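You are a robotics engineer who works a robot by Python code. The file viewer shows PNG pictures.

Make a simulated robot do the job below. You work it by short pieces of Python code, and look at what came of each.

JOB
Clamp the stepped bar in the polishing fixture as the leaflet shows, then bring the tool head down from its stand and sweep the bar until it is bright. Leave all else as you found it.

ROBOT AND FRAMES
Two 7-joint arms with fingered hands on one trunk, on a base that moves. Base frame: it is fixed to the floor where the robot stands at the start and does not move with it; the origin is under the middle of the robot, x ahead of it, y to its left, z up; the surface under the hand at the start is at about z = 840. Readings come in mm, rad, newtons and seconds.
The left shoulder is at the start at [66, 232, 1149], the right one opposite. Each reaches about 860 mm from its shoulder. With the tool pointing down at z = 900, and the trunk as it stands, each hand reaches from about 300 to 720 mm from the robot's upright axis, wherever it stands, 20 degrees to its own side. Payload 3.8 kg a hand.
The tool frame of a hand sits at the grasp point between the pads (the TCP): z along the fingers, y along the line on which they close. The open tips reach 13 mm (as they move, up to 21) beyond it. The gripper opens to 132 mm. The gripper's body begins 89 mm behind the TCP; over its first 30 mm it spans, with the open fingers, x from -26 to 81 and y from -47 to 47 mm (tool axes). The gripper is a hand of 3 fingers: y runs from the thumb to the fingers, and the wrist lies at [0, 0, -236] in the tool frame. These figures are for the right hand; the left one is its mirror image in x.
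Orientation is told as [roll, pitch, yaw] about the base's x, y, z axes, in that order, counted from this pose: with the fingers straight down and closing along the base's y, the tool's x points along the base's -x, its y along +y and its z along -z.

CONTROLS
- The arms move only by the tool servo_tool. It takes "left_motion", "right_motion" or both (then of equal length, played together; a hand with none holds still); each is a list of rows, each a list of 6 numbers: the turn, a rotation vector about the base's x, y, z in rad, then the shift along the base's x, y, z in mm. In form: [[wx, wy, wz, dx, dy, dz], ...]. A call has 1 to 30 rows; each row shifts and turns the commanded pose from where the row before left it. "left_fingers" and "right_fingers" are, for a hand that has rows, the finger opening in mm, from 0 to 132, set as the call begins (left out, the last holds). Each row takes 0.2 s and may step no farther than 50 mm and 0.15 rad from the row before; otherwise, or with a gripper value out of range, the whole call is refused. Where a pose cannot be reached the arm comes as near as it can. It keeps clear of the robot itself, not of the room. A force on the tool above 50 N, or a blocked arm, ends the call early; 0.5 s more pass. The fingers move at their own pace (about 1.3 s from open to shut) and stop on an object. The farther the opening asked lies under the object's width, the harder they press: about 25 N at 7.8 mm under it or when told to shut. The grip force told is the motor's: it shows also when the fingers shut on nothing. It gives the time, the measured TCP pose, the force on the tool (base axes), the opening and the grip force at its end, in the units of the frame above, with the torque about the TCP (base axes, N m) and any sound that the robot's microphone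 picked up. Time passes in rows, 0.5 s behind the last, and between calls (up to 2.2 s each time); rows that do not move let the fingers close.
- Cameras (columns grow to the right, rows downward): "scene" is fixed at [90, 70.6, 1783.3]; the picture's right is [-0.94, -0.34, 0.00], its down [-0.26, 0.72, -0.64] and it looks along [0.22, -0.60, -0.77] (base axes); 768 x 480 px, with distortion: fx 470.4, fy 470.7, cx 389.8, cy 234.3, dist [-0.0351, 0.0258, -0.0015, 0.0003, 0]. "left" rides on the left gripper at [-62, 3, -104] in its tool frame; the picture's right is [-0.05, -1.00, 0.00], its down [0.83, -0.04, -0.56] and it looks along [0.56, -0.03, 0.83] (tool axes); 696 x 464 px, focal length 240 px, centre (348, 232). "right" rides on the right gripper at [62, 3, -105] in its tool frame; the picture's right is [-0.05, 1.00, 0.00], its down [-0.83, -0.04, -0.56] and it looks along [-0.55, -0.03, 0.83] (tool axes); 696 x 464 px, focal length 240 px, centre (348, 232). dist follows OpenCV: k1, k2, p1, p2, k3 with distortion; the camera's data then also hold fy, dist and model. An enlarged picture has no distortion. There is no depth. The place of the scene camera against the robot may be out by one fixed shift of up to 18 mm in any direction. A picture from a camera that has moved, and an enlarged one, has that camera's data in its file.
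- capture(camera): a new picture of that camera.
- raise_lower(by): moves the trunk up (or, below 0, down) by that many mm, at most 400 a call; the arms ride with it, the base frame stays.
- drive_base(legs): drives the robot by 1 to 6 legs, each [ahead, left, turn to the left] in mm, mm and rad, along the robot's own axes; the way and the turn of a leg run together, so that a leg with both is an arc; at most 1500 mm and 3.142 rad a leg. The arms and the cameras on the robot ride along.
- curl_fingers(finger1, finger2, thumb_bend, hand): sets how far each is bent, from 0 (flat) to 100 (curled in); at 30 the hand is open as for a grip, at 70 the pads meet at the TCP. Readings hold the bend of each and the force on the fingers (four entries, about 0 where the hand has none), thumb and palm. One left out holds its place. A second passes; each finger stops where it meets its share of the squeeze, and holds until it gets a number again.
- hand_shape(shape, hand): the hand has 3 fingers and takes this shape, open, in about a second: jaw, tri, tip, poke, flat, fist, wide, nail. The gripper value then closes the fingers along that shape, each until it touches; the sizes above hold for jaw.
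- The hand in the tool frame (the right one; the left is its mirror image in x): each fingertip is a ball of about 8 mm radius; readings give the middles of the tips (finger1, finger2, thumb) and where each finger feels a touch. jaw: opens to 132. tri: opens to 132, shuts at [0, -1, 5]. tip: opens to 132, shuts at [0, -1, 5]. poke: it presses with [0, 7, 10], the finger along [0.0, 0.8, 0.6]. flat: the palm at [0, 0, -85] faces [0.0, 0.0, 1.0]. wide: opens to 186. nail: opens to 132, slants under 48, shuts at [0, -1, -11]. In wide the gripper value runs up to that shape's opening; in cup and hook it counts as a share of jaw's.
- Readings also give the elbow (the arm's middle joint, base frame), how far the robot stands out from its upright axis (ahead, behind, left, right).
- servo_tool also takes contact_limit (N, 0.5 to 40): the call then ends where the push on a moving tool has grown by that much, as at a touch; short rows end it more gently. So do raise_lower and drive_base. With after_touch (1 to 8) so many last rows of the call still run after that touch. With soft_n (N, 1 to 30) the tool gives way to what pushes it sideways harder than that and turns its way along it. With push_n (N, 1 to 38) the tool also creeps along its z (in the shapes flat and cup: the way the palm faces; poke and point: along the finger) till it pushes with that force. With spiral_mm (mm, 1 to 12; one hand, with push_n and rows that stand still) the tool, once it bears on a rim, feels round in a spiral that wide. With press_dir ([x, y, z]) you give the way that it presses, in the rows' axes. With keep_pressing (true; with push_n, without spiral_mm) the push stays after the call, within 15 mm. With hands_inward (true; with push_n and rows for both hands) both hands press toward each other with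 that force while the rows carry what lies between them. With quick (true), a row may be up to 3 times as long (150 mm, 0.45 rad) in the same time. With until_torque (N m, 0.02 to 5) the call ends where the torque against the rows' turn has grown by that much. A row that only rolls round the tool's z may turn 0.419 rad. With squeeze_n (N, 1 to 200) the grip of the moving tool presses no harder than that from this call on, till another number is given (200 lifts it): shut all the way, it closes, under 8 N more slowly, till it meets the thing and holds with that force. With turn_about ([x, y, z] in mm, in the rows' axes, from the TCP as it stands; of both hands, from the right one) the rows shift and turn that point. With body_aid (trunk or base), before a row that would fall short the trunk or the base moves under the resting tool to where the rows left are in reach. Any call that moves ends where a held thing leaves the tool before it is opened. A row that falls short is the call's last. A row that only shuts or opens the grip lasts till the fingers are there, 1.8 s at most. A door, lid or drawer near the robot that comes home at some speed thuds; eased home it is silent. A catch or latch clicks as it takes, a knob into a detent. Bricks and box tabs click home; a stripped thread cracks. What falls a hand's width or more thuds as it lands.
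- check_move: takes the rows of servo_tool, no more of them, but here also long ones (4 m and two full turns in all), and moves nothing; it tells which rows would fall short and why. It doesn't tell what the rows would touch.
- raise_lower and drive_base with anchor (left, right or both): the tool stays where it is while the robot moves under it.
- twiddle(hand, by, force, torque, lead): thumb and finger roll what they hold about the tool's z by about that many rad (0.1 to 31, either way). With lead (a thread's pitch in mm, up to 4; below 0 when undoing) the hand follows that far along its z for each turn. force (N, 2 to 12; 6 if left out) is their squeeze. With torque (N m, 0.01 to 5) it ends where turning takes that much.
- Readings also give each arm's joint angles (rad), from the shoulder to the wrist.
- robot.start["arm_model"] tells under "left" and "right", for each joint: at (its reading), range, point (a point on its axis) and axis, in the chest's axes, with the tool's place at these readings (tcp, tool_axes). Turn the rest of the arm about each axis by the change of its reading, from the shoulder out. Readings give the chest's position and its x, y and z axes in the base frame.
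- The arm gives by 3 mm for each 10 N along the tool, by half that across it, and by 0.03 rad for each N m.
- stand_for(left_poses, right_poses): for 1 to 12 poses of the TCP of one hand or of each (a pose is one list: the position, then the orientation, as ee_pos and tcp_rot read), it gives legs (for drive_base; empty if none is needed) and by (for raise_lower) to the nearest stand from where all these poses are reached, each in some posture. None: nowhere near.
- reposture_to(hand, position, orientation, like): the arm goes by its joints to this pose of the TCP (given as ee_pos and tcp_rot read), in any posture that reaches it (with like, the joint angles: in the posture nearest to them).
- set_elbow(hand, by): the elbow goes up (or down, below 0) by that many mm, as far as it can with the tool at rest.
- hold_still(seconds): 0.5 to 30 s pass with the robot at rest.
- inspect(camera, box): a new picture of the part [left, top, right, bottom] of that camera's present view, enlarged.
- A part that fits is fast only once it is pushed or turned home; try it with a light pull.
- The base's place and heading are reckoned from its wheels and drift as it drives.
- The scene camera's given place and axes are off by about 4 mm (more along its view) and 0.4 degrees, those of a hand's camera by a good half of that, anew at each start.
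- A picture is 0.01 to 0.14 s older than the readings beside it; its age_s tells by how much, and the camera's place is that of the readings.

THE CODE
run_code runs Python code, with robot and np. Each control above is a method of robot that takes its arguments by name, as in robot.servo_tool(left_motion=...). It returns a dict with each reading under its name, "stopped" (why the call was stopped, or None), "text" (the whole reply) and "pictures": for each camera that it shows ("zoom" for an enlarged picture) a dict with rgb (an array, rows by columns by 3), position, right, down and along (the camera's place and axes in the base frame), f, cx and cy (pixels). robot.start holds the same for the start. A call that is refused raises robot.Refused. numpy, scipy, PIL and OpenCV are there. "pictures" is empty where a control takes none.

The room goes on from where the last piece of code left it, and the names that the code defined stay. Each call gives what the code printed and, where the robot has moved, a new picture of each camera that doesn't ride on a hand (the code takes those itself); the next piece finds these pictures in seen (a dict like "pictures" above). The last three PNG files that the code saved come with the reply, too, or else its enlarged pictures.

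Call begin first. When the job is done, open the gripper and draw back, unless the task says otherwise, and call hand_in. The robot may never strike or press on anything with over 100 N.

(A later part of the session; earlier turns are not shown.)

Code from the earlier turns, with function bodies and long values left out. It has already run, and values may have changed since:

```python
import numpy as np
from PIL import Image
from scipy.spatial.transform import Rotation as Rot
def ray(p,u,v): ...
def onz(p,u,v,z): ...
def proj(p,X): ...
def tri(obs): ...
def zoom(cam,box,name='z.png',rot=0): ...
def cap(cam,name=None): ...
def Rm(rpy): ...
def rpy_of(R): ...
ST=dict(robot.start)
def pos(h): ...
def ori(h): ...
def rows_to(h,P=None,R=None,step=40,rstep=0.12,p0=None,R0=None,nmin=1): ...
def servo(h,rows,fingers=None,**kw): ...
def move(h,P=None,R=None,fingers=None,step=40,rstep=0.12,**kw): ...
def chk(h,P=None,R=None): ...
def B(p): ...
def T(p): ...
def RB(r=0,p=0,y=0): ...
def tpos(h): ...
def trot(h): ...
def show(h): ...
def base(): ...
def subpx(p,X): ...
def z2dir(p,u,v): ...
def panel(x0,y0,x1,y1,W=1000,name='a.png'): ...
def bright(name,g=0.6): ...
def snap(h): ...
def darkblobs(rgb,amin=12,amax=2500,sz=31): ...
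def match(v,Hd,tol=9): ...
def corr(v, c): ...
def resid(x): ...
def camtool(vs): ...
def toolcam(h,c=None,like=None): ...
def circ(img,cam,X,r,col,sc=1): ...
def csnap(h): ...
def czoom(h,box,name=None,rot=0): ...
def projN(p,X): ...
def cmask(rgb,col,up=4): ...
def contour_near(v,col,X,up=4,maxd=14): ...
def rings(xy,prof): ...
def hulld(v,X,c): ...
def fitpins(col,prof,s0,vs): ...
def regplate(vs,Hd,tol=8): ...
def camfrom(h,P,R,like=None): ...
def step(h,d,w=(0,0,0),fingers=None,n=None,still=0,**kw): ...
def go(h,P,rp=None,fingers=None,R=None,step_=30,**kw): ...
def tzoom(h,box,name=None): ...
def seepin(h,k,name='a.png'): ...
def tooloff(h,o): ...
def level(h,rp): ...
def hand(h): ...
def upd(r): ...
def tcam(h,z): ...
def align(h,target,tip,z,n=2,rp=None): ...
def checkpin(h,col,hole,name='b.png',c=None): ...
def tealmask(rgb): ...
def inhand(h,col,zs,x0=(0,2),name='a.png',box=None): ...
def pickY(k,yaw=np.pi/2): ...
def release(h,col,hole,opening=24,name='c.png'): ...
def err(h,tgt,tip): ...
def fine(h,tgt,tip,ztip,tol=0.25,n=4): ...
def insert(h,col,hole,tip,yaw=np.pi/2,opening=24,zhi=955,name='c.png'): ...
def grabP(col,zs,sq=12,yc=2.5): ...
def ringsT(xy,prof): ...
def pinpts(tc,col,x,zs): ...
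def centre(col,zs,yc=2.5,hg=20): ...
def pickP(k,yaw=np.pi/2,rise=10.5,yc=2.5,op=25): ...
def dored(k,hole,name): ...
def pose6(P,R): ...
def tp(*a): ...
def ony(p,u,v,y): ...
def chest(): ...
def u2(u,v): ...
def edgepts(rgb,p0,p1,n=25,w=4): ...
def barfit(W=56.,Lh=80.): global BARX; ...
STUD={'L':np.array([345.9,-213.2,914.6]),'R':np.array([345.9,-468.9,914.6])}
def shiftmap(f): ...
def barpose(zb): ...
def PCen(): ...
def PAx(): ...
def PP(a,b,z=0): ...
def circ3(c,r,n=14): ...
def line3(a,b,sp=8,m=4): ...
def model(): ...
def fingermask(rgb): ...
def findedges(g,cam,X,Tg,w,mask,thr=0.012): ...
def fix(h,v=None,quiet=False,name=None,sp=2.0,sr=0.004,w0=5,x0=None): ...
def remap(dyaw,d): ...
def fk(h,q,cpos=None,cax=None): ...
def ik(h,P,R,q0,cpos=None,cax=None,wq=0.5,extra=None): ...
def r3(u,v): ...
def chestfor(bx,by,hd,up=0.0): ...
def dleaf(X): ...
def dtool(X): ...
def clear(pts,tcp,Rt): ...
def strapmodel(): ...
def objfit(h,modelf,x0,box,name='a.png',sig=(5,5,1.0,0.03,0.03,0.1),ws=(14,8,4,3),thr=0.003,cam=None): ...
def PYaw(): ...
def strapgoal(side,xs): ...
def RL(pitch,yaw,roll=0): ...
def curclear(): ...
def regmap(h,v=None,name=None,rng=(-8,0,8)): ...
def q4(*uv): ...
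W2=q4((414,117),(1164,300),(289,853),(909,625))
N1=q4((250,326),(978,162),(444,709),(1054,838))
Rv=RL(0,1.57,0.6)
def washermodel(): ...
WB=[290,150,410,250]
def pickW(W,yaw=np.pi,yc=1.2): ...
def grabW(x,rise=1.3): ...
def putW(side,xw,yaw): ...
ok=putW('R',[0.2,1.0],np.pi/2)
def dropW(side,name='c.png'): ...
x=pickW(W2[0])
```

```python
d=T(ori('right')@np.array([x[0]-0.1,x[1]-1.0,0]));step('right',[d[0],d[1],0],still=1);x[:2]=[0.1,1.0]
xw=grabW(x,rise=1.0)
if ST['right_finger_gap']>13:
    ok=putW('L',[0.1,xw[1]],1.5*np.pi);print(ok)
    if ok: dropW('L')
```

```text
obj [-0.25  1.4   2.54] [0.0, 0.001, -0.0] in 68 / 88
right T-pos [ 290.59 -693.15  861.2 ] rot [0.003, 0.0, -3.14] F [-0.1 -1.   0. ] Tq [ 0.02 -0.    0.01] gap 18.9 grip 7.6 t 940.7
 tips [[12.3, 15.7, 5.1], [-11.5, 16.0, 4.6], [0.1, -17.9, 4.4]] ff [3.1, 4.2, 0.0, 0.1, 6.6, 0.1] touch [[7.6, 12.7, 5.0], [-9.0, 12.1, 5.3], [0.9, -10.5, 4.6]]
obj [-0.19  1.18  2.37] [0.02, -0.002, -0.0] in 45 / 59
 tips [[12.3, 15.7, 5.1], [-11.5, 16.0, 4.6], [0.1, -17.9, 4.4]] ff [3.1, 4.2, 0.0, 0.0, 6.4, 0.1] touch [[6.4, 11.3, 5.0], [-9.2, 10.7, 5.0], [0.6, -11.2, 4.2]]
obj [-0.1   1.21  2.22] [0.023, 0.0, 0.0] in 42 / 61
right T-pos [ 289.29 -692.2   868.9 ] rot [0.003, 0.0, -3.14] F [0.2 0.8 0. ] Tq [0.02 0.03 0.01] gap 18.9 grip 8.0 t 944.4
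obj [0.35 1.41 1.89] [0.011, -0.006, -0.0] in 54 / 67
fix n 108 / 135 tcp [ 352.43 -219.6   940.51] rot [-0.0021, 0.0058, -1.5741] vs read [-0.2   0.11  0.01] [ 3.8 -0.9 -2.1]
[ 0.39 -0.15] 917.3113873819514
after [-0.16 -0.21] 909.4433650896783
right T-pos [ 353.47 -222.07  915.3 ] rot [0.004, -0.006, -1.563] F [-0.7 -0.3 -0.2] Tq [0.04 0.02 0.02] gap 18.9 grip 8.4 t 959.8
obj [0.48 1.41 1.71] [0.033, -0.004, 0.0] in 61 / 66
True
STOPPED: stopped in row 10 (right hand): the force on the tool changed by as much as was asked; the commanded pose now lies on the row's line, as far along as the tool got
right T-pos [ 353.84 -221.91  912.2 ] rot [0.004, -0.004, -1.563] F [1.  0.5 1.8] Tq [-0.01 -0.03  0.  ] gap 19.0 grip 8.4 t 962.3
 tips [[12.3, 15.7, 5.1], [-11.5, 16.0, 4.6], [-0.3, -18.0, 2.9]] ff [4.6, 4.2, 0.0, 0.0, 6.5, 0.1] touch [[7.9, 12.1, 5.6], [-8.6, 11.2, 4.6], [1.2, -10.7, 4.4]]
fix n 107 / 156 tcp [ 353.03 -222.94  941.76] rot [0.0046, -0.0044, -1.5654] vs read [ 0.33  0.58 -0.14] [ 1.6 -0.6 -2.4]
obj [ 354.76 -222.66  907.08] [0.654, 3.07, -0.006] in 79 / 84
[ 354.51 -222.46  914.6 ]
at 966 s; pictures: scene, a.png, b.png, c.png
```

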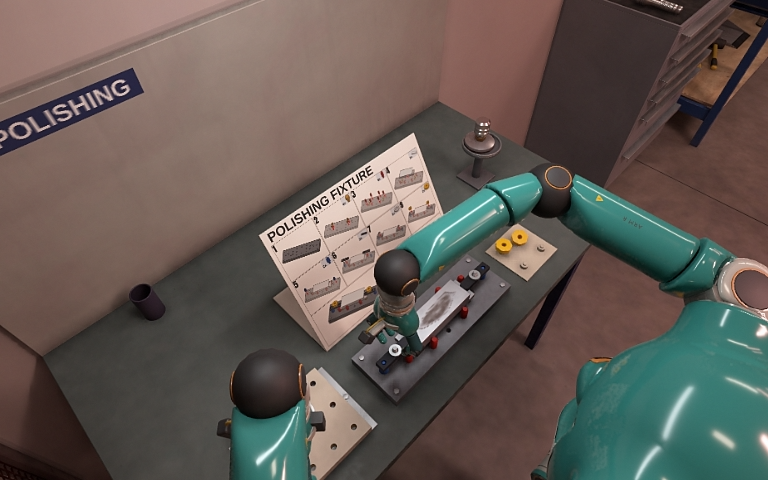

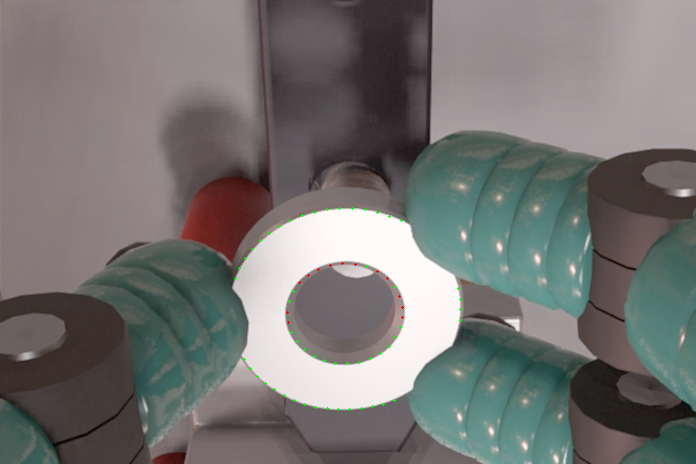

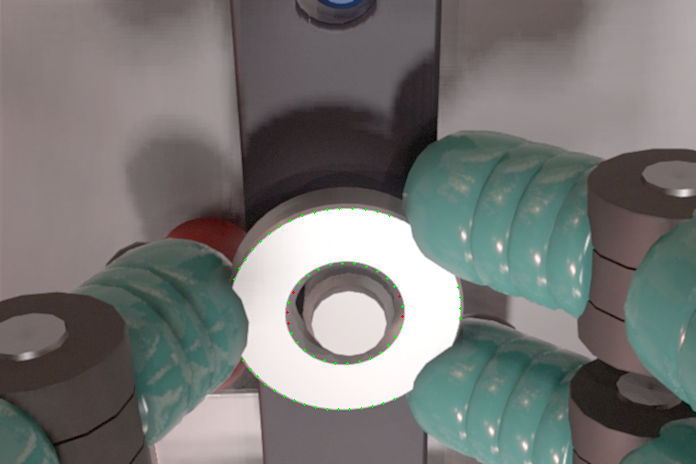

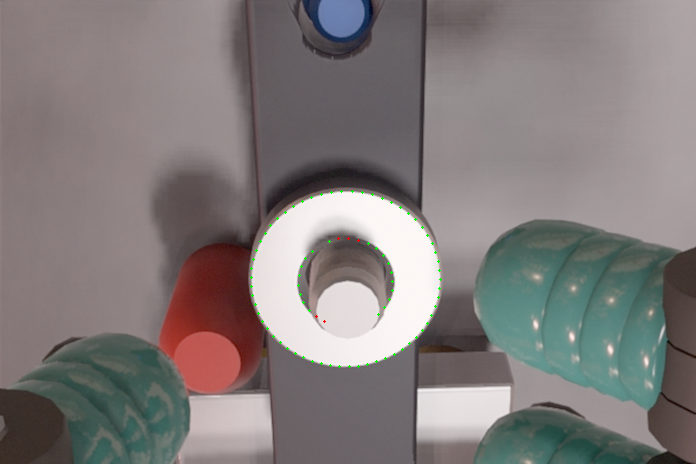

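```python
def nutmodel():
    F=[circ3([0,0,0],6.2,40)]
    return np.vstack([f[0] for f in F]),np.vstack([f[1] for f in F]),np.zeros(40)
NB=[270,140,430,290]
h='right';step(h,[0,0,20]);go(h,[350,-560,970],(0,0,1.5*np.pi),fingers=52)
def overN(N,yaw,yc=0.9):
    off=T(RB(0,0,yaw)@np.array([0,yc,0]))
    go(h,[N[0]-off[0],N[1]-off[1],935],(0,0,yaw),fingers=52)
    go(h,[N[0]-off[0],N[1]-off[1],895],(0,0,yaw))
    x=objfit(h,nutmodel,[0,yc,tpos(h)[2]-N[2],0,0,0],[280,130,420,250],'b.png',sig=(4,4,0.5,0.005,0.005,0.01),ws=(20,12,6,3))
    return x
x=overN(N1[0],1.5*np.pi)
d=T(ori(h)@np.array([x[0],x[1]-0.9,0]));d[2]=864-tpos(h)[2]
step(h,d,n=8,contact_limit=3,still=1)
r=step(h,[0,0,-10],n=16,contact_limit=2.0);show(h);hand(h)
step(h,[0,0,0.6+11.5],n=3,still=1)
x=objfit(h,nutmodel,[0,0.9,-2.0,0,0,0],NB,'a.png',sig=(4,4,0.5,0.005,0.005,0.01),ws=(20,12,6,3))
```

```text
obj [-0.11  1.79 22.72] [0.0, 0.0, 0.0] in 33 / 39
STOPPED: stopped in row 12 (right hand): the force on the tool changed by as much as was asked; the commanded pose now lies on the row's line, as far along as the tool got
right T-pos [ 356.48 -621.67  859.  ] rot [0.006, -0.002, -1.571] F [0.5 0.2 0.1] Tq [-0.01 -0.    0.02] gap 51.7 grip 0.1 t 975.9
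 tips [[11.9, 34.5, 4.4], [-12.6, 33.7, 4.9], [-0.1, -35.7, 4.1]] ff [0.1, 0.0, 0.0, 0.1, 0.3, 0.0] touch [None, None, [1.8, -39.2, 14.5]]
obj [ 0.86  0.63 -1.98] [0.0, 0.0, 0.0] in 28 / 36
at 977 s; pictures: scene, b.png, a.png
```

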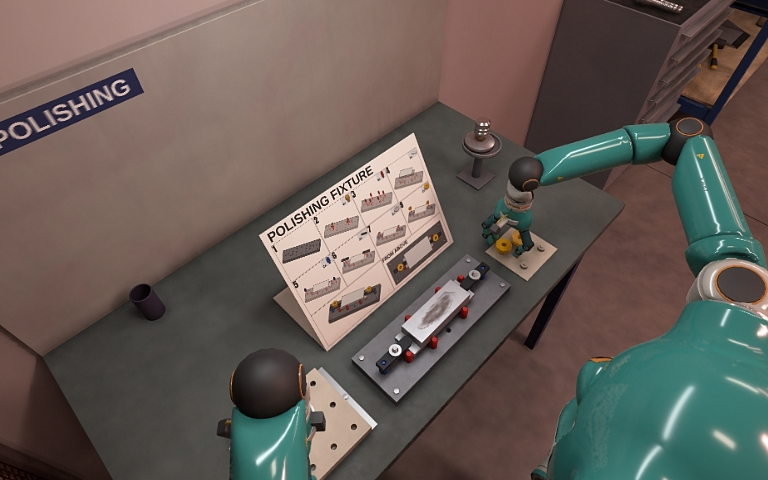

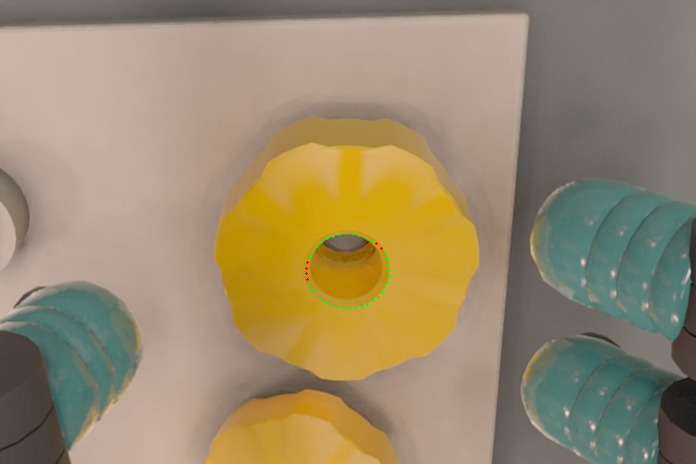

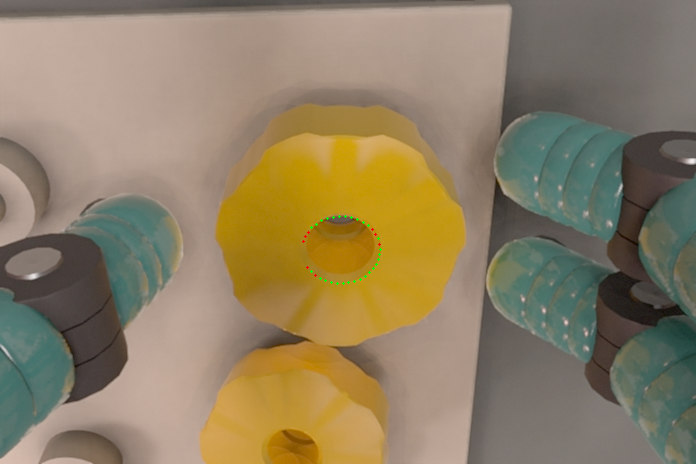

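```python
def nutmodel():
    F=[circ3([0,0,0],6.2,40),circ3([0,0,0],19.6,64)]
    X,Tg=circ3([0,0,14],19.6,64);k=X[:,0]>9;F.append((X[k],Tg[k]))
    return np.vstack([f[0] for f in F]),np.vstack([f[1] for f in F]),np.concatenate([[i]*len(f[0]) for i,f in enumerate(F)])
def grabN(x):
    d=T(ori(h)@np.array([x[0],x[1]-0.9,0]));step(h,[d[0],d[1],0],still=1)
    x=objfit(h,nutmodel,[0,0.9,-2.0,0,0,0],NB,None,sig=(3,3,2,0.005,0.005,0.01))
    servo(h,[[0]*6]*3,0,squeeze_n=14);upd(robot.hold_still(seconds=1.5));show(h);hand(h)
    step(h,[0,0,10],n=6,still=1);step(h,[0,0,20],n=3,still=1)
    x=objfit(h,nutmodel,x,NB,'a.png',sig=(2,2,1,0.06,0.06,0.01));show(h);hand(h)
    return x
xn=grabN(x)
```

```text
obj [-0.53  0.86 -0.5 ] [-0.0, 0.0, -0.0] in 67 / 114
right T-pos [ 357.75 -620.12  871.2 ] rot [0.006, -0.002, -1.569] F [ 0.4 -1.1 -0.6] Tq [ 0.   -0.01 -0.01] gap 31.6 grip 9.7 t 980.4
 tips [[11.9, 24.1, 4.9], [-12.1, 22.9, 4.2], [0.1, -23.8, 4.1]] ff [3.7, 4.7, 0.0, 0.1, 8.7, 0.0] touch [[7.5, 18.9, 5.3], [-8.5, 19.5, 4.8], [-0.9, -18.0, 5.4]]
STOPPED: stopped in row 4 (right hand): the held thing left the tool; the commanded pose is now the measured one
obj [-0.22  1.37 -0.4 ] [-0.002, 0.018, 0.0] in 22 / 39
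right T-pos [ 357.77 -620.66  894.2 ] rot [0.006, -0.002, -1.569] F [ 0.7  0.2 -0.5] Tq [-0.01 -0.    0.02] gap 16.3 grip 9.2 t 983.2
 tips [[12.1, 12.4, 3.9], [-11.2, 10.4, 3.2], [0.0, -10.4, 0.6]] ff [0.0, 0.0, 0.0, 0.0, 0.0, 0.1] touch None
at 983 s; pictures: scene, a.png
```

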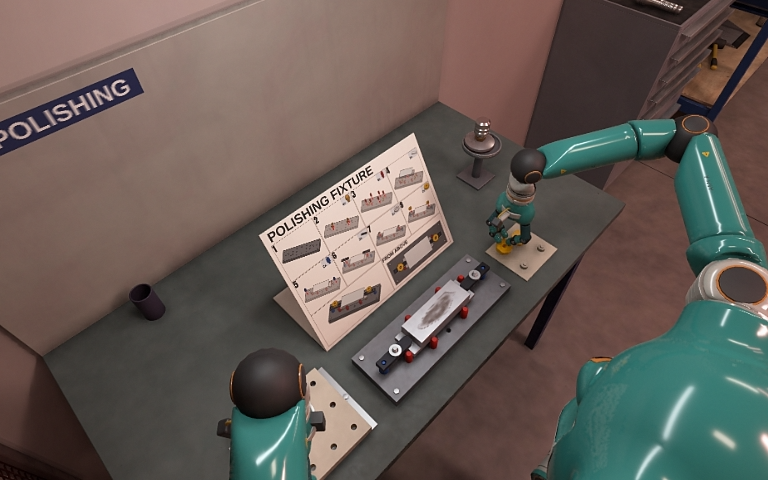

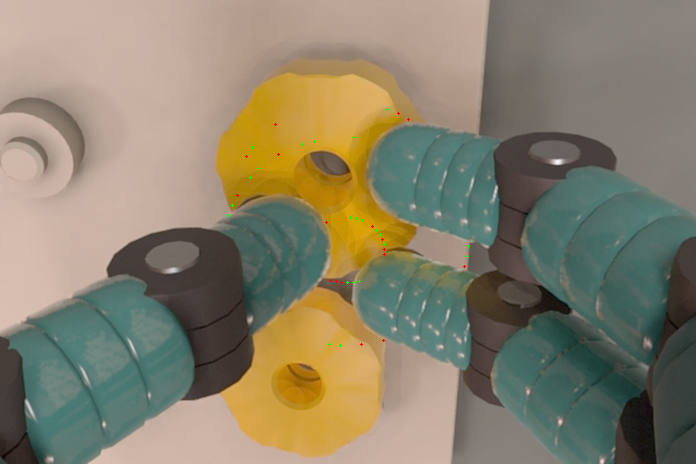

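```python
servo(h,[[0]*6]*3,56);step(h,[0,0,25],still=1)
za=tzoom(h,[270,100,430,250],'a.png')
go(h,[340,-680,970],(0,0,3.14),fingers=110);go(h,[330,-740,960],R=Rv);go(h,[330,-740,905],R=Rv)
sv_=tzoom('right',[270,160,410,260],'b.png');Image.open('b.png').rotate(180).resize((1392,928)).save('b.png');bright('b.png',0.8)
zoom('scene',[485,215,560,285],'c.png');
```

```text
at 993 s; pictures: scene, a.png, b.png, c.png
```

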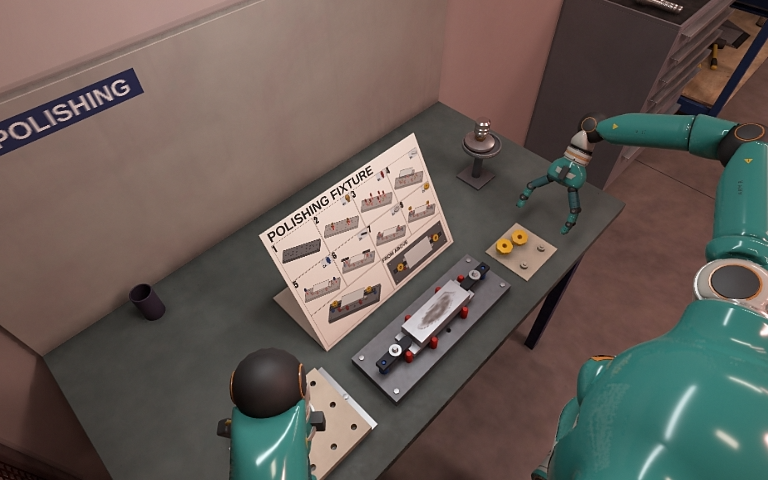

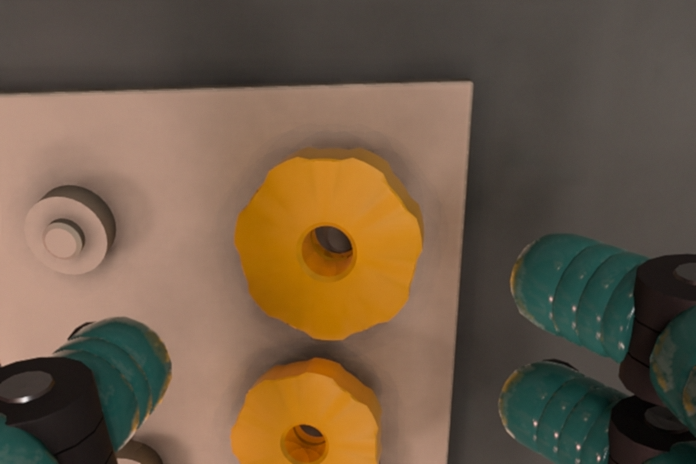

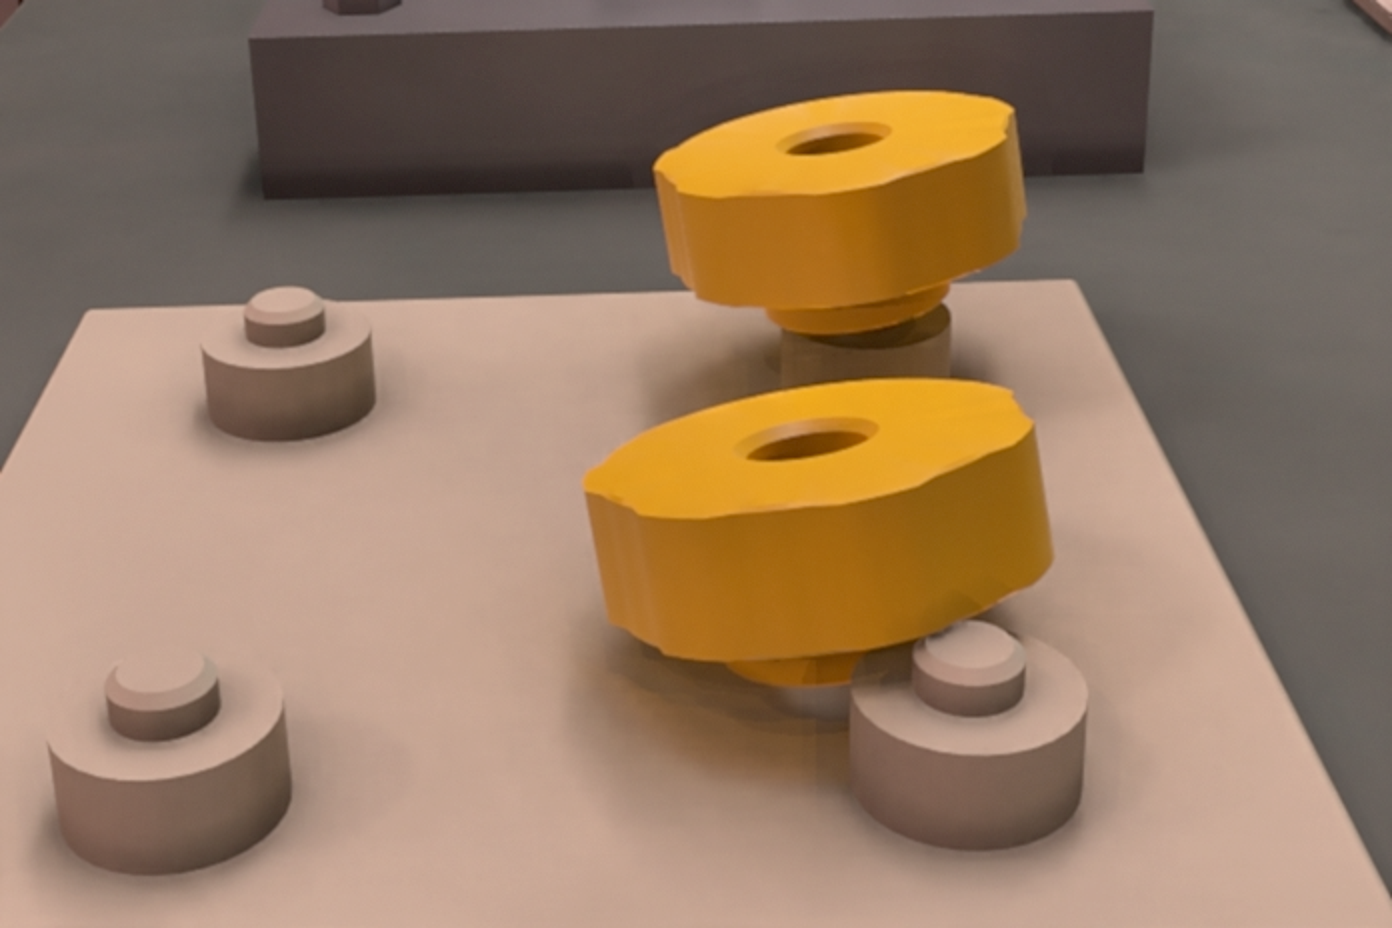

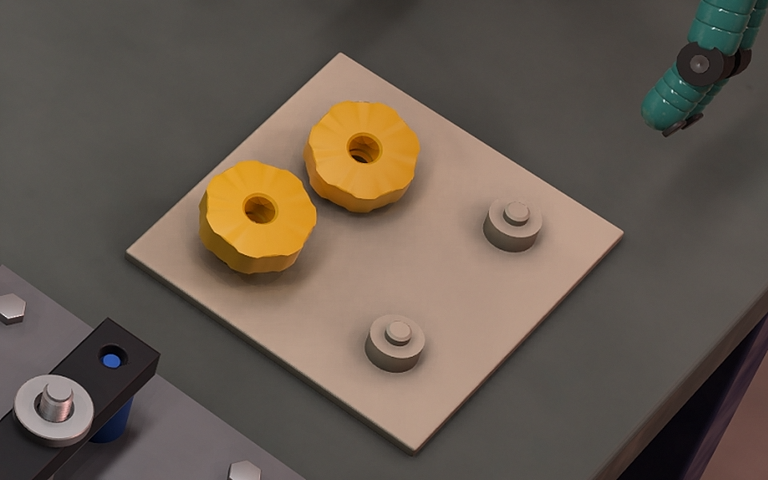

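```python
go(h,[330,-730,970],R=Rv);go(h,[345,-660,970],(0,0,3.14),fingers=12);go(h,[358.5,-621.5,940],(0,0,1.5*np.pi))
go(h,[358.5,-621,900],(0,0,1.5*np.pi));show(h)
r=step(h,[0,0,-16],n=24,contact_limit=4);show(h);hand(h)
step(h,[0,0,-0.8],still=3);show(h);hand(h)
step(h,[0,0,14],n=3);servo(h,[[0]*6]*3,52)
x=objfit(h,nutmodel,[0,0.9,tpos(h)[2]-873,0,0,0],[280,130,420,250],'a.png',sig=(4,4,3,0.1,0.1,0.01),ws=(20,12,6,3))
zoom('scene',[485,215,560,285],'c.png');
```

```text
right T-pos [ 359.97 -621.65  900.3 ] rot [-0.002, 0.006, -1.573] F [ 0.1 -0.6  0.6] Tq [ 0.01 -0.02  0.02] gap 11.9 grip 0.1 t 1001.7
STOPPED: stopped in row 22 (right hand): the force on the tool changed by as much as was asked; the commanded pose now lies on the row's line, as far along as the tool got
right T-pos [ 358.76 -621.64  886.9 ] rot [0.0, 0.004, -1.573] F [ 0.3 -0.6  0.7] Tq [-0.02 -0.01 -0.01] gap 12.5 grip 0.1 t 1006.7
 tips [[11.5, 13.5, 5.1], [-12.0, 13.9, 4.9], [-0.4, -14.8, 3.2]] ff [0.0, 0.4, 0.1, 0.1, 0.2, 0.1] touch [None, [-10.9, 13.6, 14.6], None]
right T-pos [ 358.8  -621.73  886.8 ] rot [0.002, 0.004, -1.571] F [0.2 0.1 2.8] Tq [-0.02  0.01  0.  ] gap 12.5 grip 0.1 t 1007.5
 tips [[11.5, 13.5, 5.1], [-12.0, 13.9, 4.9], [-0.4, -14.8, 3.2]] ff [0.1, 1.4, 0.0, 0.0, 1.1, 0.0] touch [None, [-9.8, 13.4, 14.0], [-2.3, -16.4, 13.7]]
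obj [-0.31 -1.38 30.05] [0.025, -0.027, -0.0] in 73 / 110
at 1010 s; pictures: scene, a.png, c.png
```

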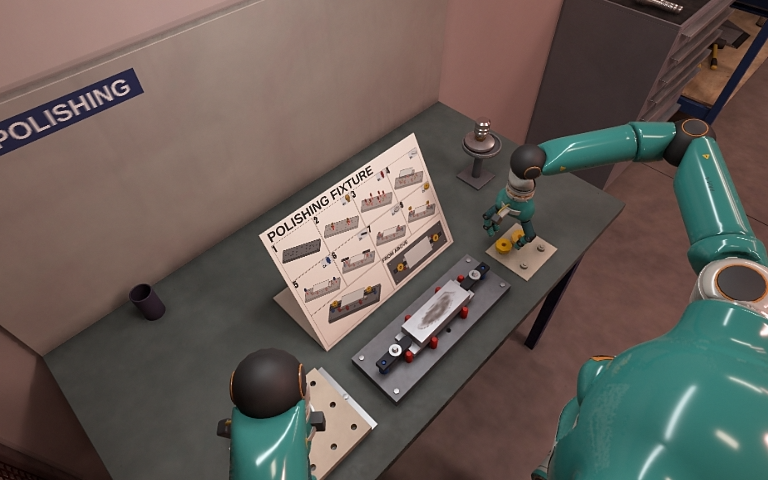

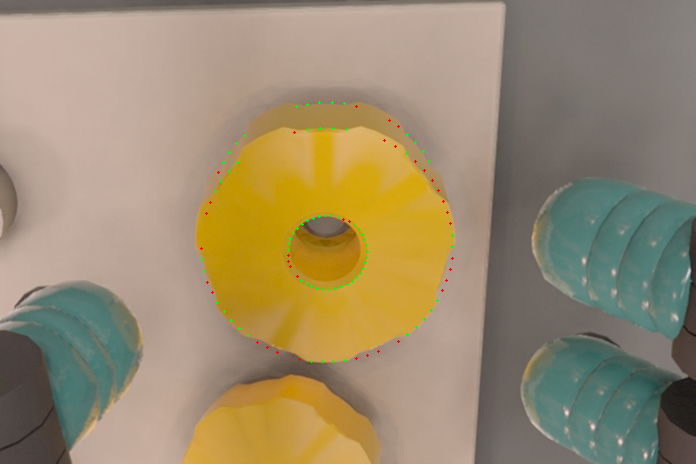

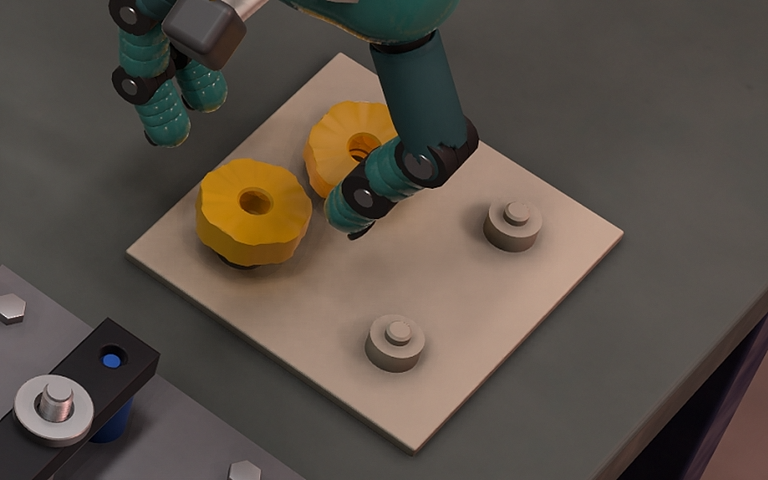

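```python
d=T(ori(h)@np.array([x[0]+0.3,x[1]-0.5,0]));d[2]=-32
step(h,d,n=8,contact_limit=3,still=1);show(h)
x=objfit(h,nutmodel,[0,0.5,-3.5,0,0,0],NB,None,sig=(3,3,1,0.005,0.005,0.01))
d=T(ori(h)@np.array([x[0],x[1]-0.3,0]));step(h,[d[0],d[1],0],still=1)
servo(h,[[0]*6]*3,0,squeeze_n=22);upd(robot.hold_still(seconds=2));show(h);hand(h)
x=objfit(h,nutmodel,x,NB,'a.png',sig=(3,3,1,0.05,0.05,0.01))
for i in range(3):
    r=step(h,[0,0,0.8],[0,0,0.08],n=2,still=2);show(h);hand(h)
    x=objfit(h,nutmodel,x,NB,'b.png',sig=(3,3,1,0.05,0.05,0.01))
    if ST['right_ft_force'][2]<-6: break
```

```text
right T-pos [ 357.4  -622.03  868.  ] rot [0.0, 0.006, -1.571] F [ 0.7 -0.4 -0.1] Tq [-0.03  0.03 -0.01] gap 51.3 grip 0.1 t 1012.0
obj [-0.28  0.58 -3.45] [0.0, -0.0, 0.0] in 71 / 115
right T-pos [ 357.44 -622.12  868.2 ] rot [0.0, 0.006, -1.571] F [-1.   0.7  0.3] Tq [-0.03  0.03  0.01] gap 31.2 grip 22.3 t 1016.2
 tips [[12.0, 22.5, 4.7], [-12.0, 22.0, 4.5], [-0.7, -23.7, 2.9]] ff [10.2, 10.9, 0.0, 0.0, 20.5, 0.1] touch [[8.0, 18.8, 4.8], [-7.2, 17.9, 5.3], [0.2, -18.4, 4.5]]
obj [-0.02  1.38 -3.68] [0.0, 0.001, -0.0] in 63 / 103
right T-pos [ 358.15 -622.24  869.6 ] rot [0.001, 0.005, -1.501] F [ 1.  -0.3 -0.3] Tq [ 0.03 -0.04  0.  ] gap 31.2 grip 22.1 t 1017.1
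 tips [[12.0, 22.5, 4.7], [-12.0, 22.0, 4.5], [-0.7, -23.7, 2.9]] ff [10.1, 10.9, 0.0, 0.1, 20.4, 0.1] touch [[8.5, 19.2, 5.2], [-8.2, 17.3, 4.6], [0.6, -17.9, 3.6]]
obj [ 0.05  1.49 -3.68] [0.009, -0.005, -0.0] in 68 / 103
right T-pos [ 357.67 -623.11  870.5 ] rot [0.001, 0.006, -1.418] F [0.2 0.1 0.5] Tq [-0.02  0.    0.03] gap 31.2 grip 21.8 t 1018.0
 tips [[12.0, 22.5, 4.7], [-12.0, 22.0, 4.5], [-0.7, -23.7, 2.9]] ff [10.2, 11.0, 0.0, 0.0, 20.5, 0.0] touch [[7.7, 19.1, 5.1], [-8.2, 18.3, 5.3], [-0.3, -18.3, 4.4]]
obj [ 0.02  1.51 -3.62] [0.016, -0.008, -0.0] in 74 / 107
right T-pos [ 358.25 -621.98  870.5 ] rot [0.001, 0.006, -1.335] F [-0.5 -0.4 -0.1] Tq [0.04 0.01 0.03] gap 31.2 grip 22.0 t 1018.9
 tips [[12.0, 22.5, 4.7], [-12.0, 22.0, 4.5], [-0.7, -23.7, 2.9]] ff [10.1, 10.9, 0.0, 0.0, 20.5, 0.0] touch [[7.8, 18.2, 3.9], [-8.0, 18.2, 5.3], [-0.3, -18.1, 3.9]]
obj [-0.02  1.53 -3.56] [0.012, -0.008, -0.0] in 74 / 104
at 1019 s; pictures: scene, a.png, b.png
```

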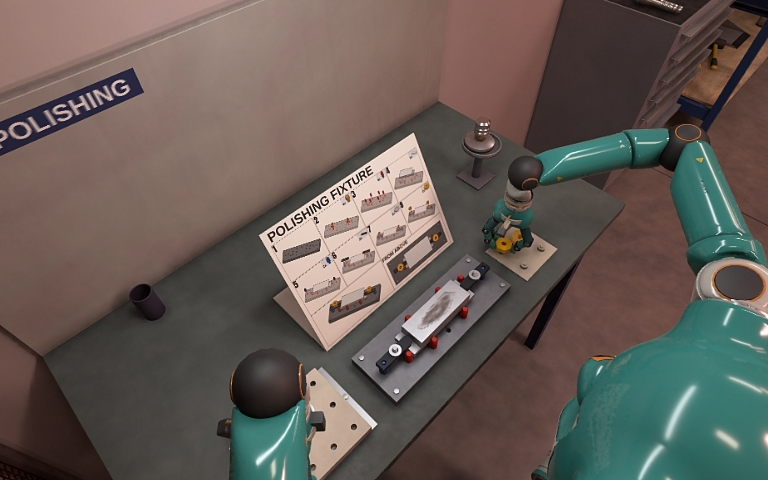

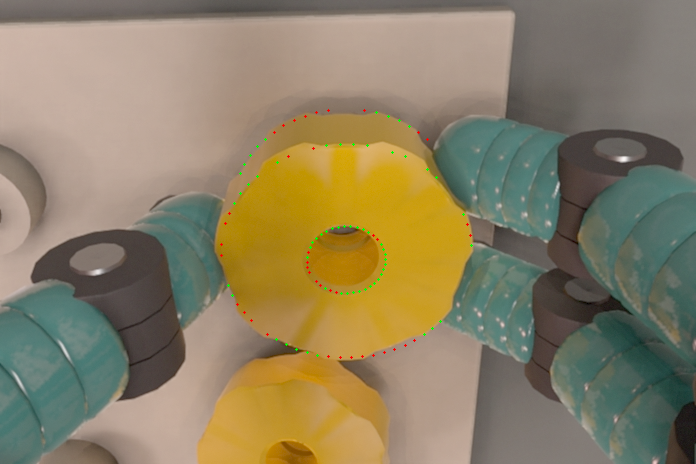

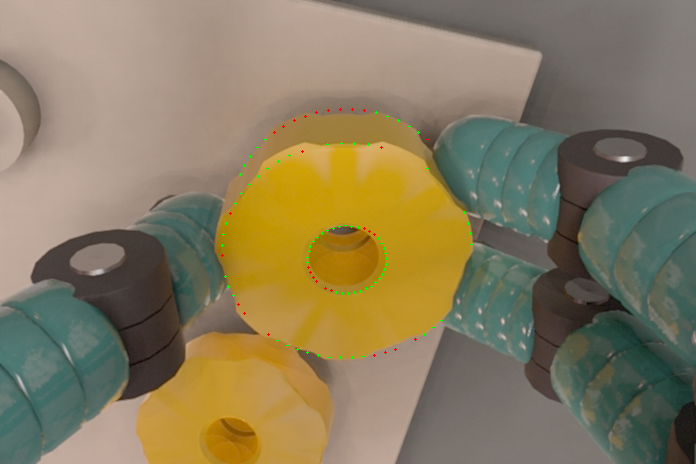

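```python
for i in range(4):
    r=step(h,[0,0,1.0],[0,0,-0.07],n=2,still=2);show(h)
    x=objfit(h,nutmodel,x,NB,'b.png',sig=(3,3,1,0.05,0.05,0.01))
    if ST['right_ft_force'][2]<-5 or r.get('stopped'): break
else:
    step(h,[0,0,12],n=8,still=2);show(h);hand(h)
    x=objfit(h,nutmodel,x,NB,'b.png',sig=(3,3,1,0.05,0.05,0.01))
```

```text
right T-pos [ 357.57 -622.17  871.8 ] rot [0.001, 0.005, -1.399] F [ 0.5 -0.4  0.1] Tq [-0.04 -0.02 -0.03] gap 31.2 grip 21.8 t 1019.8
obj [ 0.02  1.51 -3.57] [0.011, -0.007, -0.0] in 70 / 100
right T-pos [ 358.92 -623.21  872.7 ] rot [0.002, 0.005, -1.473] F [-0.6 -0.5 -1.1] Tq [-0.   -0.02  0.  ] gap 31.2 grip 21.9 t 1020.7
obj [ 0.06  1.5  -3.69] [0.014, -0.006, -0.0] in 72 / 105
right T-pos [ 357.81 -622.94  874.5 ] rot [0.0, 0.003, -1.546] F [-0.6 -0.1 -0.6] Tq [ 0.04 -0.01 -0.01] gap 31.2 grip 21.9 t 1021.6
obj [ 0.11  1.48 -3.8 ] [0.016, -0.009, -0.0] in 69 / 97
right T-pos [ 358.04 -621.74  876.1 ] rot [-0.001, 0.004, -1.614] F [0.1 0.2 0. ] Tq [ 0.01 -0.01  0.03] gap 31.2 grip 21.9 t 1022.5
obj [ 0.18  1.45 -4.01] [0.019, -0.012, -0.0] in 65 / 101
right T-pos [ 358.67 -621.68  885.9 ] rot [-0.001, 0.006, -1.614] F [0.1 0.  0. ] Tq [-0.01 -0.01  0.04] gap 31.2 grip 22.4 t 1024.6
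 tips [[12.0, 22.5, 4.7], [-12.0, 22.0, 4.5], [-0.7, -23.7, 2.9]] ff [10.2, 10.9, 0.0, 0.0, 20.4, 0.0] touch [[8.0, 18.9, 4.2], [-8.0, 17.9, 5.5], [0.4, -18.3, 4.0]]
obj [ 0.33  1.09 -4.42] [0.013, -0.001, 0.0] in 66 / 100
at 1025 s; pictures: scene, b.png
```

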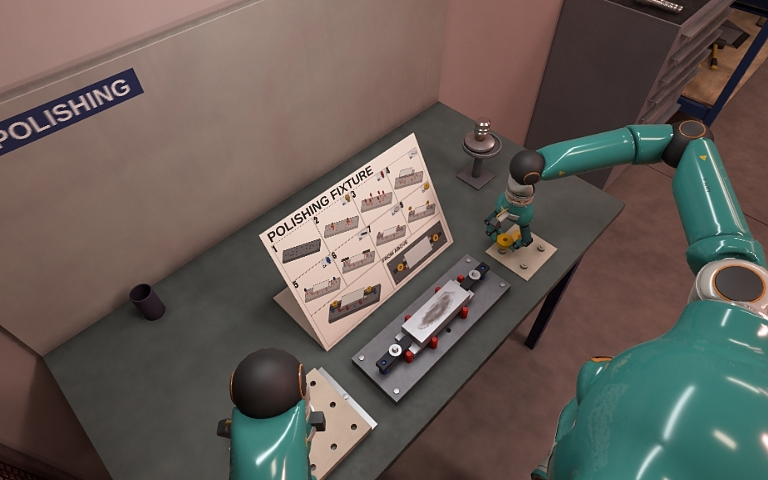

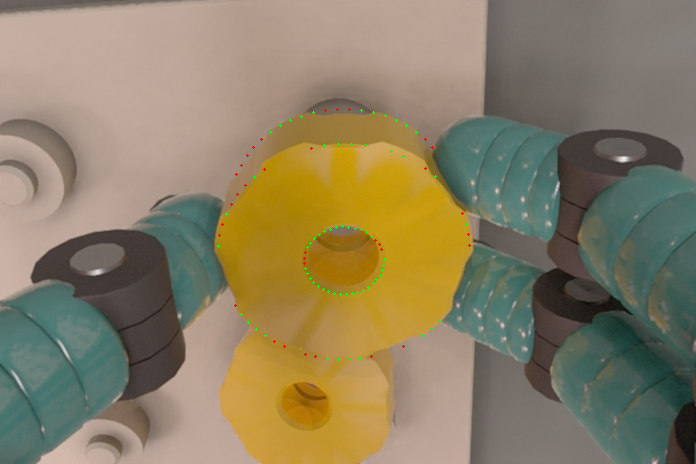

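```python
def putN(side,xn,yaw):
    tipN=np.array([xn[0],xn[1],15.7]);S=STUD[side];Rg=RB(0,0,yaw)
    step(h,[0,0,950-tpos(h)[2]],n=5)
    rows=rows_to(h,B(np.r_[S[:2],950]-T(Rg@tipN)*[1,1,0]),Rg,step=20,rstep=0.1)
    for i in range(0,len(rows),29):
        r=servo(h,rows[i:i+29]+[[0]*6])
        if r.get('stopped'): return False
    x=objfit(h,nutmodel,[xn[0],xn[1],-3.7,0,0,0],NB,'a.png',sig=(2,2,0.3,0.03,0.03,0.01));tipN=np.array([x[0],x[1],15.7])
    c=fix(h);w=T(Rot.from_matrix(Rg@c['R'].T).as_rotvec());step(h,[0,0,-10],w,still=1)
    e,zt=fine(h,S[:2],tipN,S[2]+2.5);print(e,zt)
    r=step(h,[0,0,-10],n=25,contact_limit=2.0);e,zt,c=err(h,S,tipN);print('after',e,zt);show(h)
    x=objfit(h,nutmodel,x,NB,'b.png',sig=(2,2,0.5,0.1,0.1,0.01))
    return x
xn=putN('L',[0,1.3],1.5*np.pi);print(ST['right_joint angles'])
zoom('scene',[360,315,440,385],'c.png');
```

```text
obj [-0.24  0.66 -3.74] [0.002, -0.005, -0.0] in 60 / 97
fix n 117 / 149 tcp [ 352.96 -221.78  949.04] rot [0.0022, 0.0008, -1.5748] vs read [0.36 0.78 0.24] [-0.2  0.8 -1.8]
[0.05 0.42] 917.3339185864177
STOPPED: stopped in row 17 (right hand): the force on the tool changed by as much as was asked; the commanded pose now lies on the row's line, as far along as the tool got
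after [-0.19  0.66] 912.432231075648
right T-pos [ 353.56 -223.01  927.8 ] rot [-0.002, -0.004, -1.573] F [ 1.1 -0.6 -0.3] Tq [-0.02 -0.02 -0.03] gap 30.9 grip 22.5 t 1037.2
obj [-0.19  0.82 -3.81] [-0.004, -0.018, -0.0] in 59 / 96
[2.033, 0.349, -1.381, 1.323, -1.44, 1.517, -1.759]
at 1037 s; pictures: scene, a.png, b.png, c.png
```

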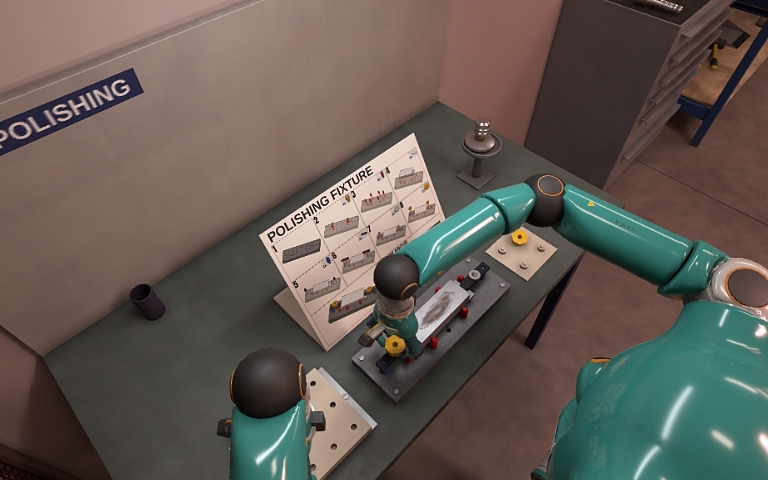

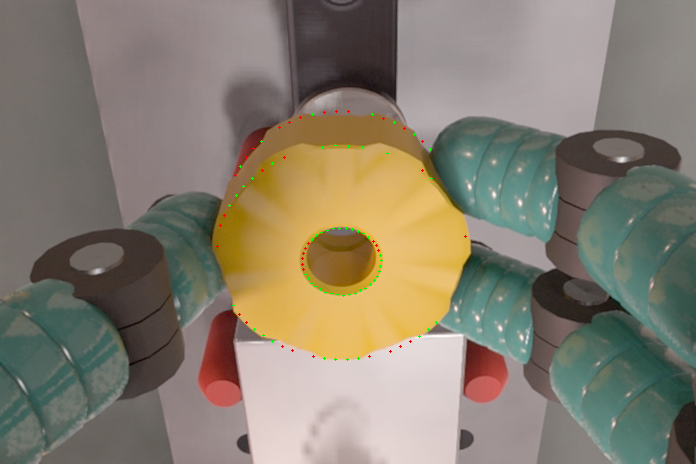

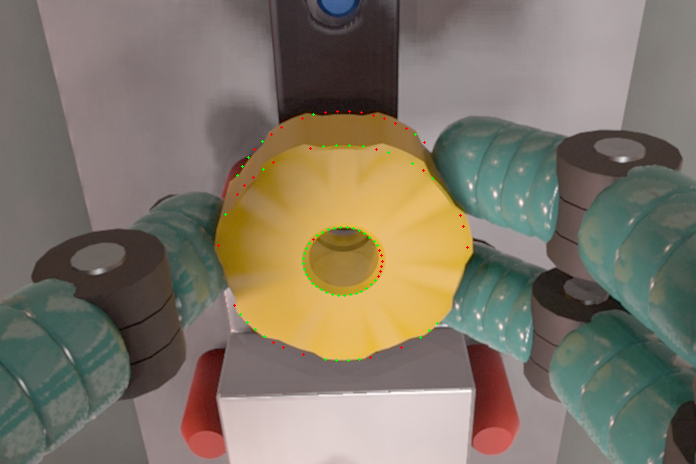

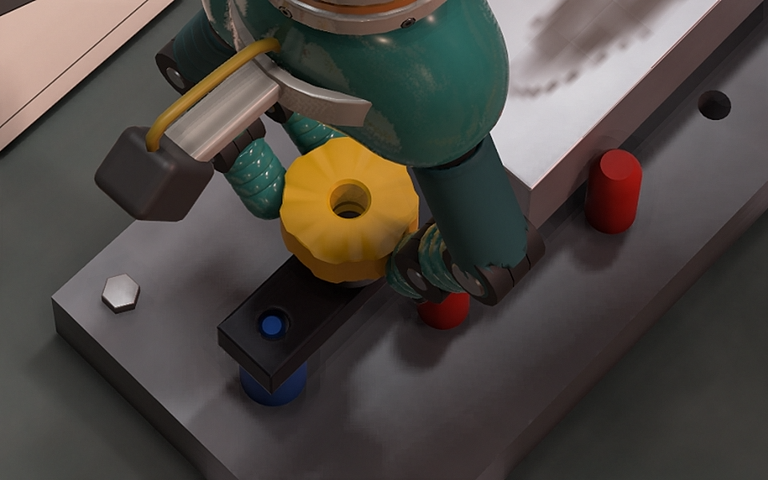

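```python
def turn(ang,xn,rs=0.15,**kw):
    n=int(np.ceil(abs(ang)/rs));ta=ori(h)@np.array([xn[0],xn[1],0])
    return servo(h,[[0,0,-ang/n,0,0,0]]*n,turn_about=list(map(float,ta)),**kw)
xa=np.array([0,1.0])
for i in range(3):
    r=turn(1.45,xa,push_n=3,until_torque=0.25);show(h);print('   j7',ST['right_joint angles'][6])
    x=objfit(h,nutmodel,xn,NB,'b.png',sig=(2,2,1,0.1,0.1,0.01))
    if r.get('stopped'): break
print(r['text'][-400:])
```

```text
right T-pos [ 355.11 -221.56  925.5 ] rot [0.002, 0.0, -3.021] F [0.6 0.1 2.4] Tq [-0.07  0.03  0.07] gap 31.2 grip 22.4 t 1039.7
   j7 -0.316
obj [-0.18  1.11 -4.08] [0.003, -0.004, 0.0] in 61 / 97
right T-pos [ 355.84 -221.23  924.9 ] rot [0.001, -0.007, 1.808] F [1.4 3.8 2.1] Tq [-0.04 -0.01  0.02] gap 30.8 grip 21.6 t 1042.1
   j7 1.119
obj [-0.34  0.5  -4.07] [-0.017, 0.013, -0.0] in 69 / 107
right T-pos [ 355.83 -223.42  924.3 ] rot [0.006, -0.006, 0.36] F [2.7 0.6 3.4] Tq [-0.    0.01  0.05] gap 30.8 grip 22.6 t 1044.5
   j7 2.557
obj [-0.42  0.5  -4.08] [-0.017, -0.004, -0.0] in 62 / 97
-1.588, 1.33, -1.262, 1.347, 2.557]
right_elbow: [35.2, -566.7, 1216.3]
right joints allow a turn about the tool's z of: [0.524, -5.585]
trunk travel left (down, up): [-427.0, 55.0]
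robot x, y, heading: [-235.4, -251.8, -0.441]
stands out: [509.0, 280.0, 605.0, 305.0]
chest position: [-213.8, -259.8, 1128.8]
chest axes: [[0.8514, -0.4013, -0.3377], [0.4263, 0.9046, 0.0], [0.3055, -0.1439, 0.9413]]
at 1045 s; pictures: scene, b.png
```

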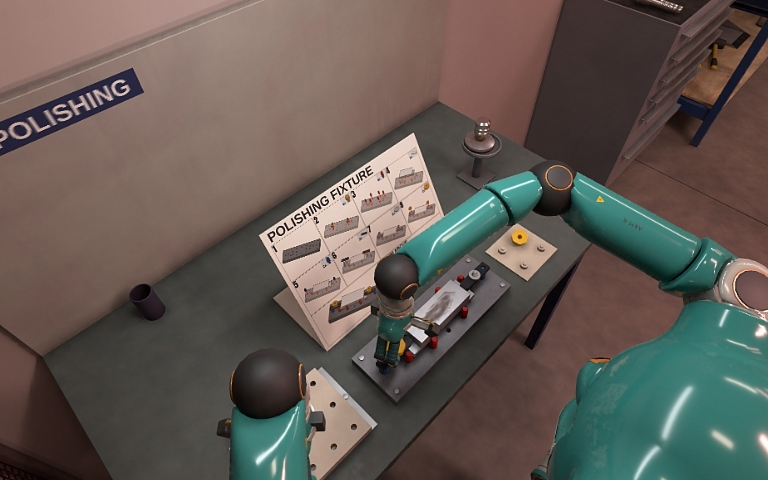

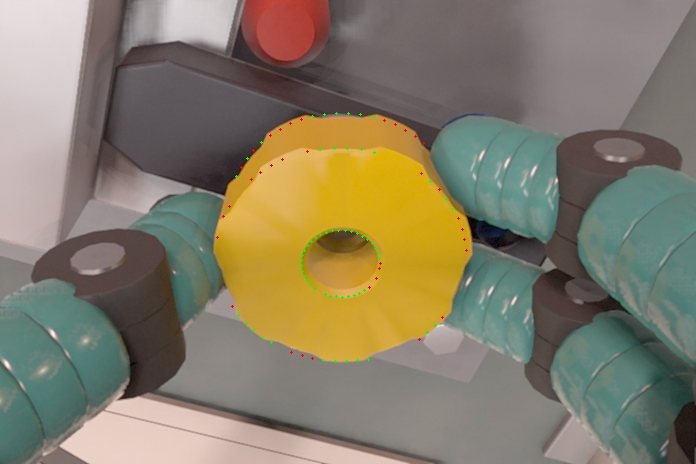

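```python
step(h,[0,0,1.0],still=4);show(h)
step(h,[0,0,1.2],still=4);show(h)
c=fix(h)
```

```text
right T-pos [ 355.83 -223.42  924.5 ] rot [0.006, -0.006, 0.357] F [2.9 1.7 0.6] Tq [0.   0.04 0.06] gap 30.8 grip 21.9 t 1045.6
right T-pos [ 355.87 -223.52  924.6 ] rot [0.006, -0.006, 0.357] F [ 1.9  2.8 -1.6] Tq [ 0.03 -0.02  0.07] gap 30.8 grip 21.7 t 1046.7
fix n 42 / 65 tcp [ 355.57 -222.43  926.36] rot [-0.0012, -0.0079, 0.3564] vs read [-0.3   1.08  1.76] [-6.1 -4.3 -0.6]
at 1047 s; pictures: scene
```

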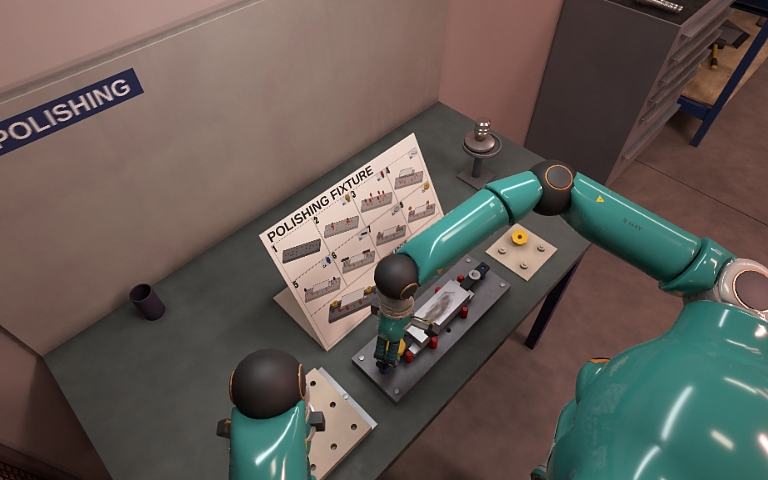

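```python
def regrip(side,ztop=-3.0,sq=22):
    servo(h,[[0]*6]*3,48)
    step(h,[0,0,7])
    ang=ST['right_joint angles'][6]+2.7
    turn(-ang,[0,1.0],rs=0.35);servo(h,[[0]*6]*2)
    x=objfit(h,nutmodel,[0,1.0,ztop+7,0,0,0],[275,135,425,275],None,sig=(3,3,2,0.005,0.005,0.01),ws=(20,12,6,3))
    d=T(ori(h)@np.array([x[0],x[1]-1.0,0]));w=T(Rot.from_matrix(RB(0,0,trot(h)[2])@ori(h).T).as_rotvec())
    step(h,[d[0],d[1],-7],w,n=2,still=1)
    servo(h,[[0]*6]*3,0,squeeze_n=sq);upd(robot.hold_still(seconds=1.0))
    F=T(ST[h+'_ft_force'])
    if np.linalg.norm(F[:2])>1.5: step(h,[F[0]*0.17,F[1]*0.17,0],still=2)
    show(h)
def screw(tq=0.25,chunks=3):
    tot=2.75-ST['right_joint angles'][6]
    for i in range(chunks):
        r=turn(tot/chunks,[0,1.0],push_n=2.5,until_torque=tq,soft_n=2);show(h)
        if r.get('stopped'): return True
    return False
step(h,[0.4,0.5,-0.5],still=2)
regrip('L');done=screw()
x=objfit(h,nutmodel,[0,1,-3.7,0,0,0],NB,'b.png',sig=(2,2,2,0.1,0.1,0.01));print(ST['right_joint angles'])
```

```text
obj [-1.08  0.02  3.05] [0.0, 0.0, -0.0] in 72 / 118
right T-pos [ 354.54 -225.2   925.  ] rot [-0.003, -0.004, -0.671] F [-0.8 -0.6  0.4] Tq [ 0.05  0.02 -0.04] gap 32.1 grip 22.1 t 1057.3
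right T-pos [ 352.55 -221.71  924.8 ] rot [-0.003, 0.003, -2.474] F [-1.6  2.2  1.7] Tq [-0.02  0.04  0.01] gap 32.1 grip 21.5 t 1060.4
right T-pos [ 356.68 -221.4   923.7 ] rot [-0.003, 0.002, 2.004] F [0.8 0.6 1. ] Tq [-0.    0.01  0.01] gap 32.4 grip 22.4 t 1063.4
right T-pos [ 355.71 -225.12  922.9 ] rot [-0.004, -0.002, 0.195] F [ 0.4 -2.3  3. ] Tq [0.05 0.04 0.08] gap 32.4 grip 21.9 t 1066.4
obj [-0.12  1.14 -4.83] [-0.028, 0.0, 0.0] in 56 / 93
[2.084, 0.356, -1.475, 1.319, -1.37, 1.445, 2.738]
at 1066 s; pictures: scene, b.png
```

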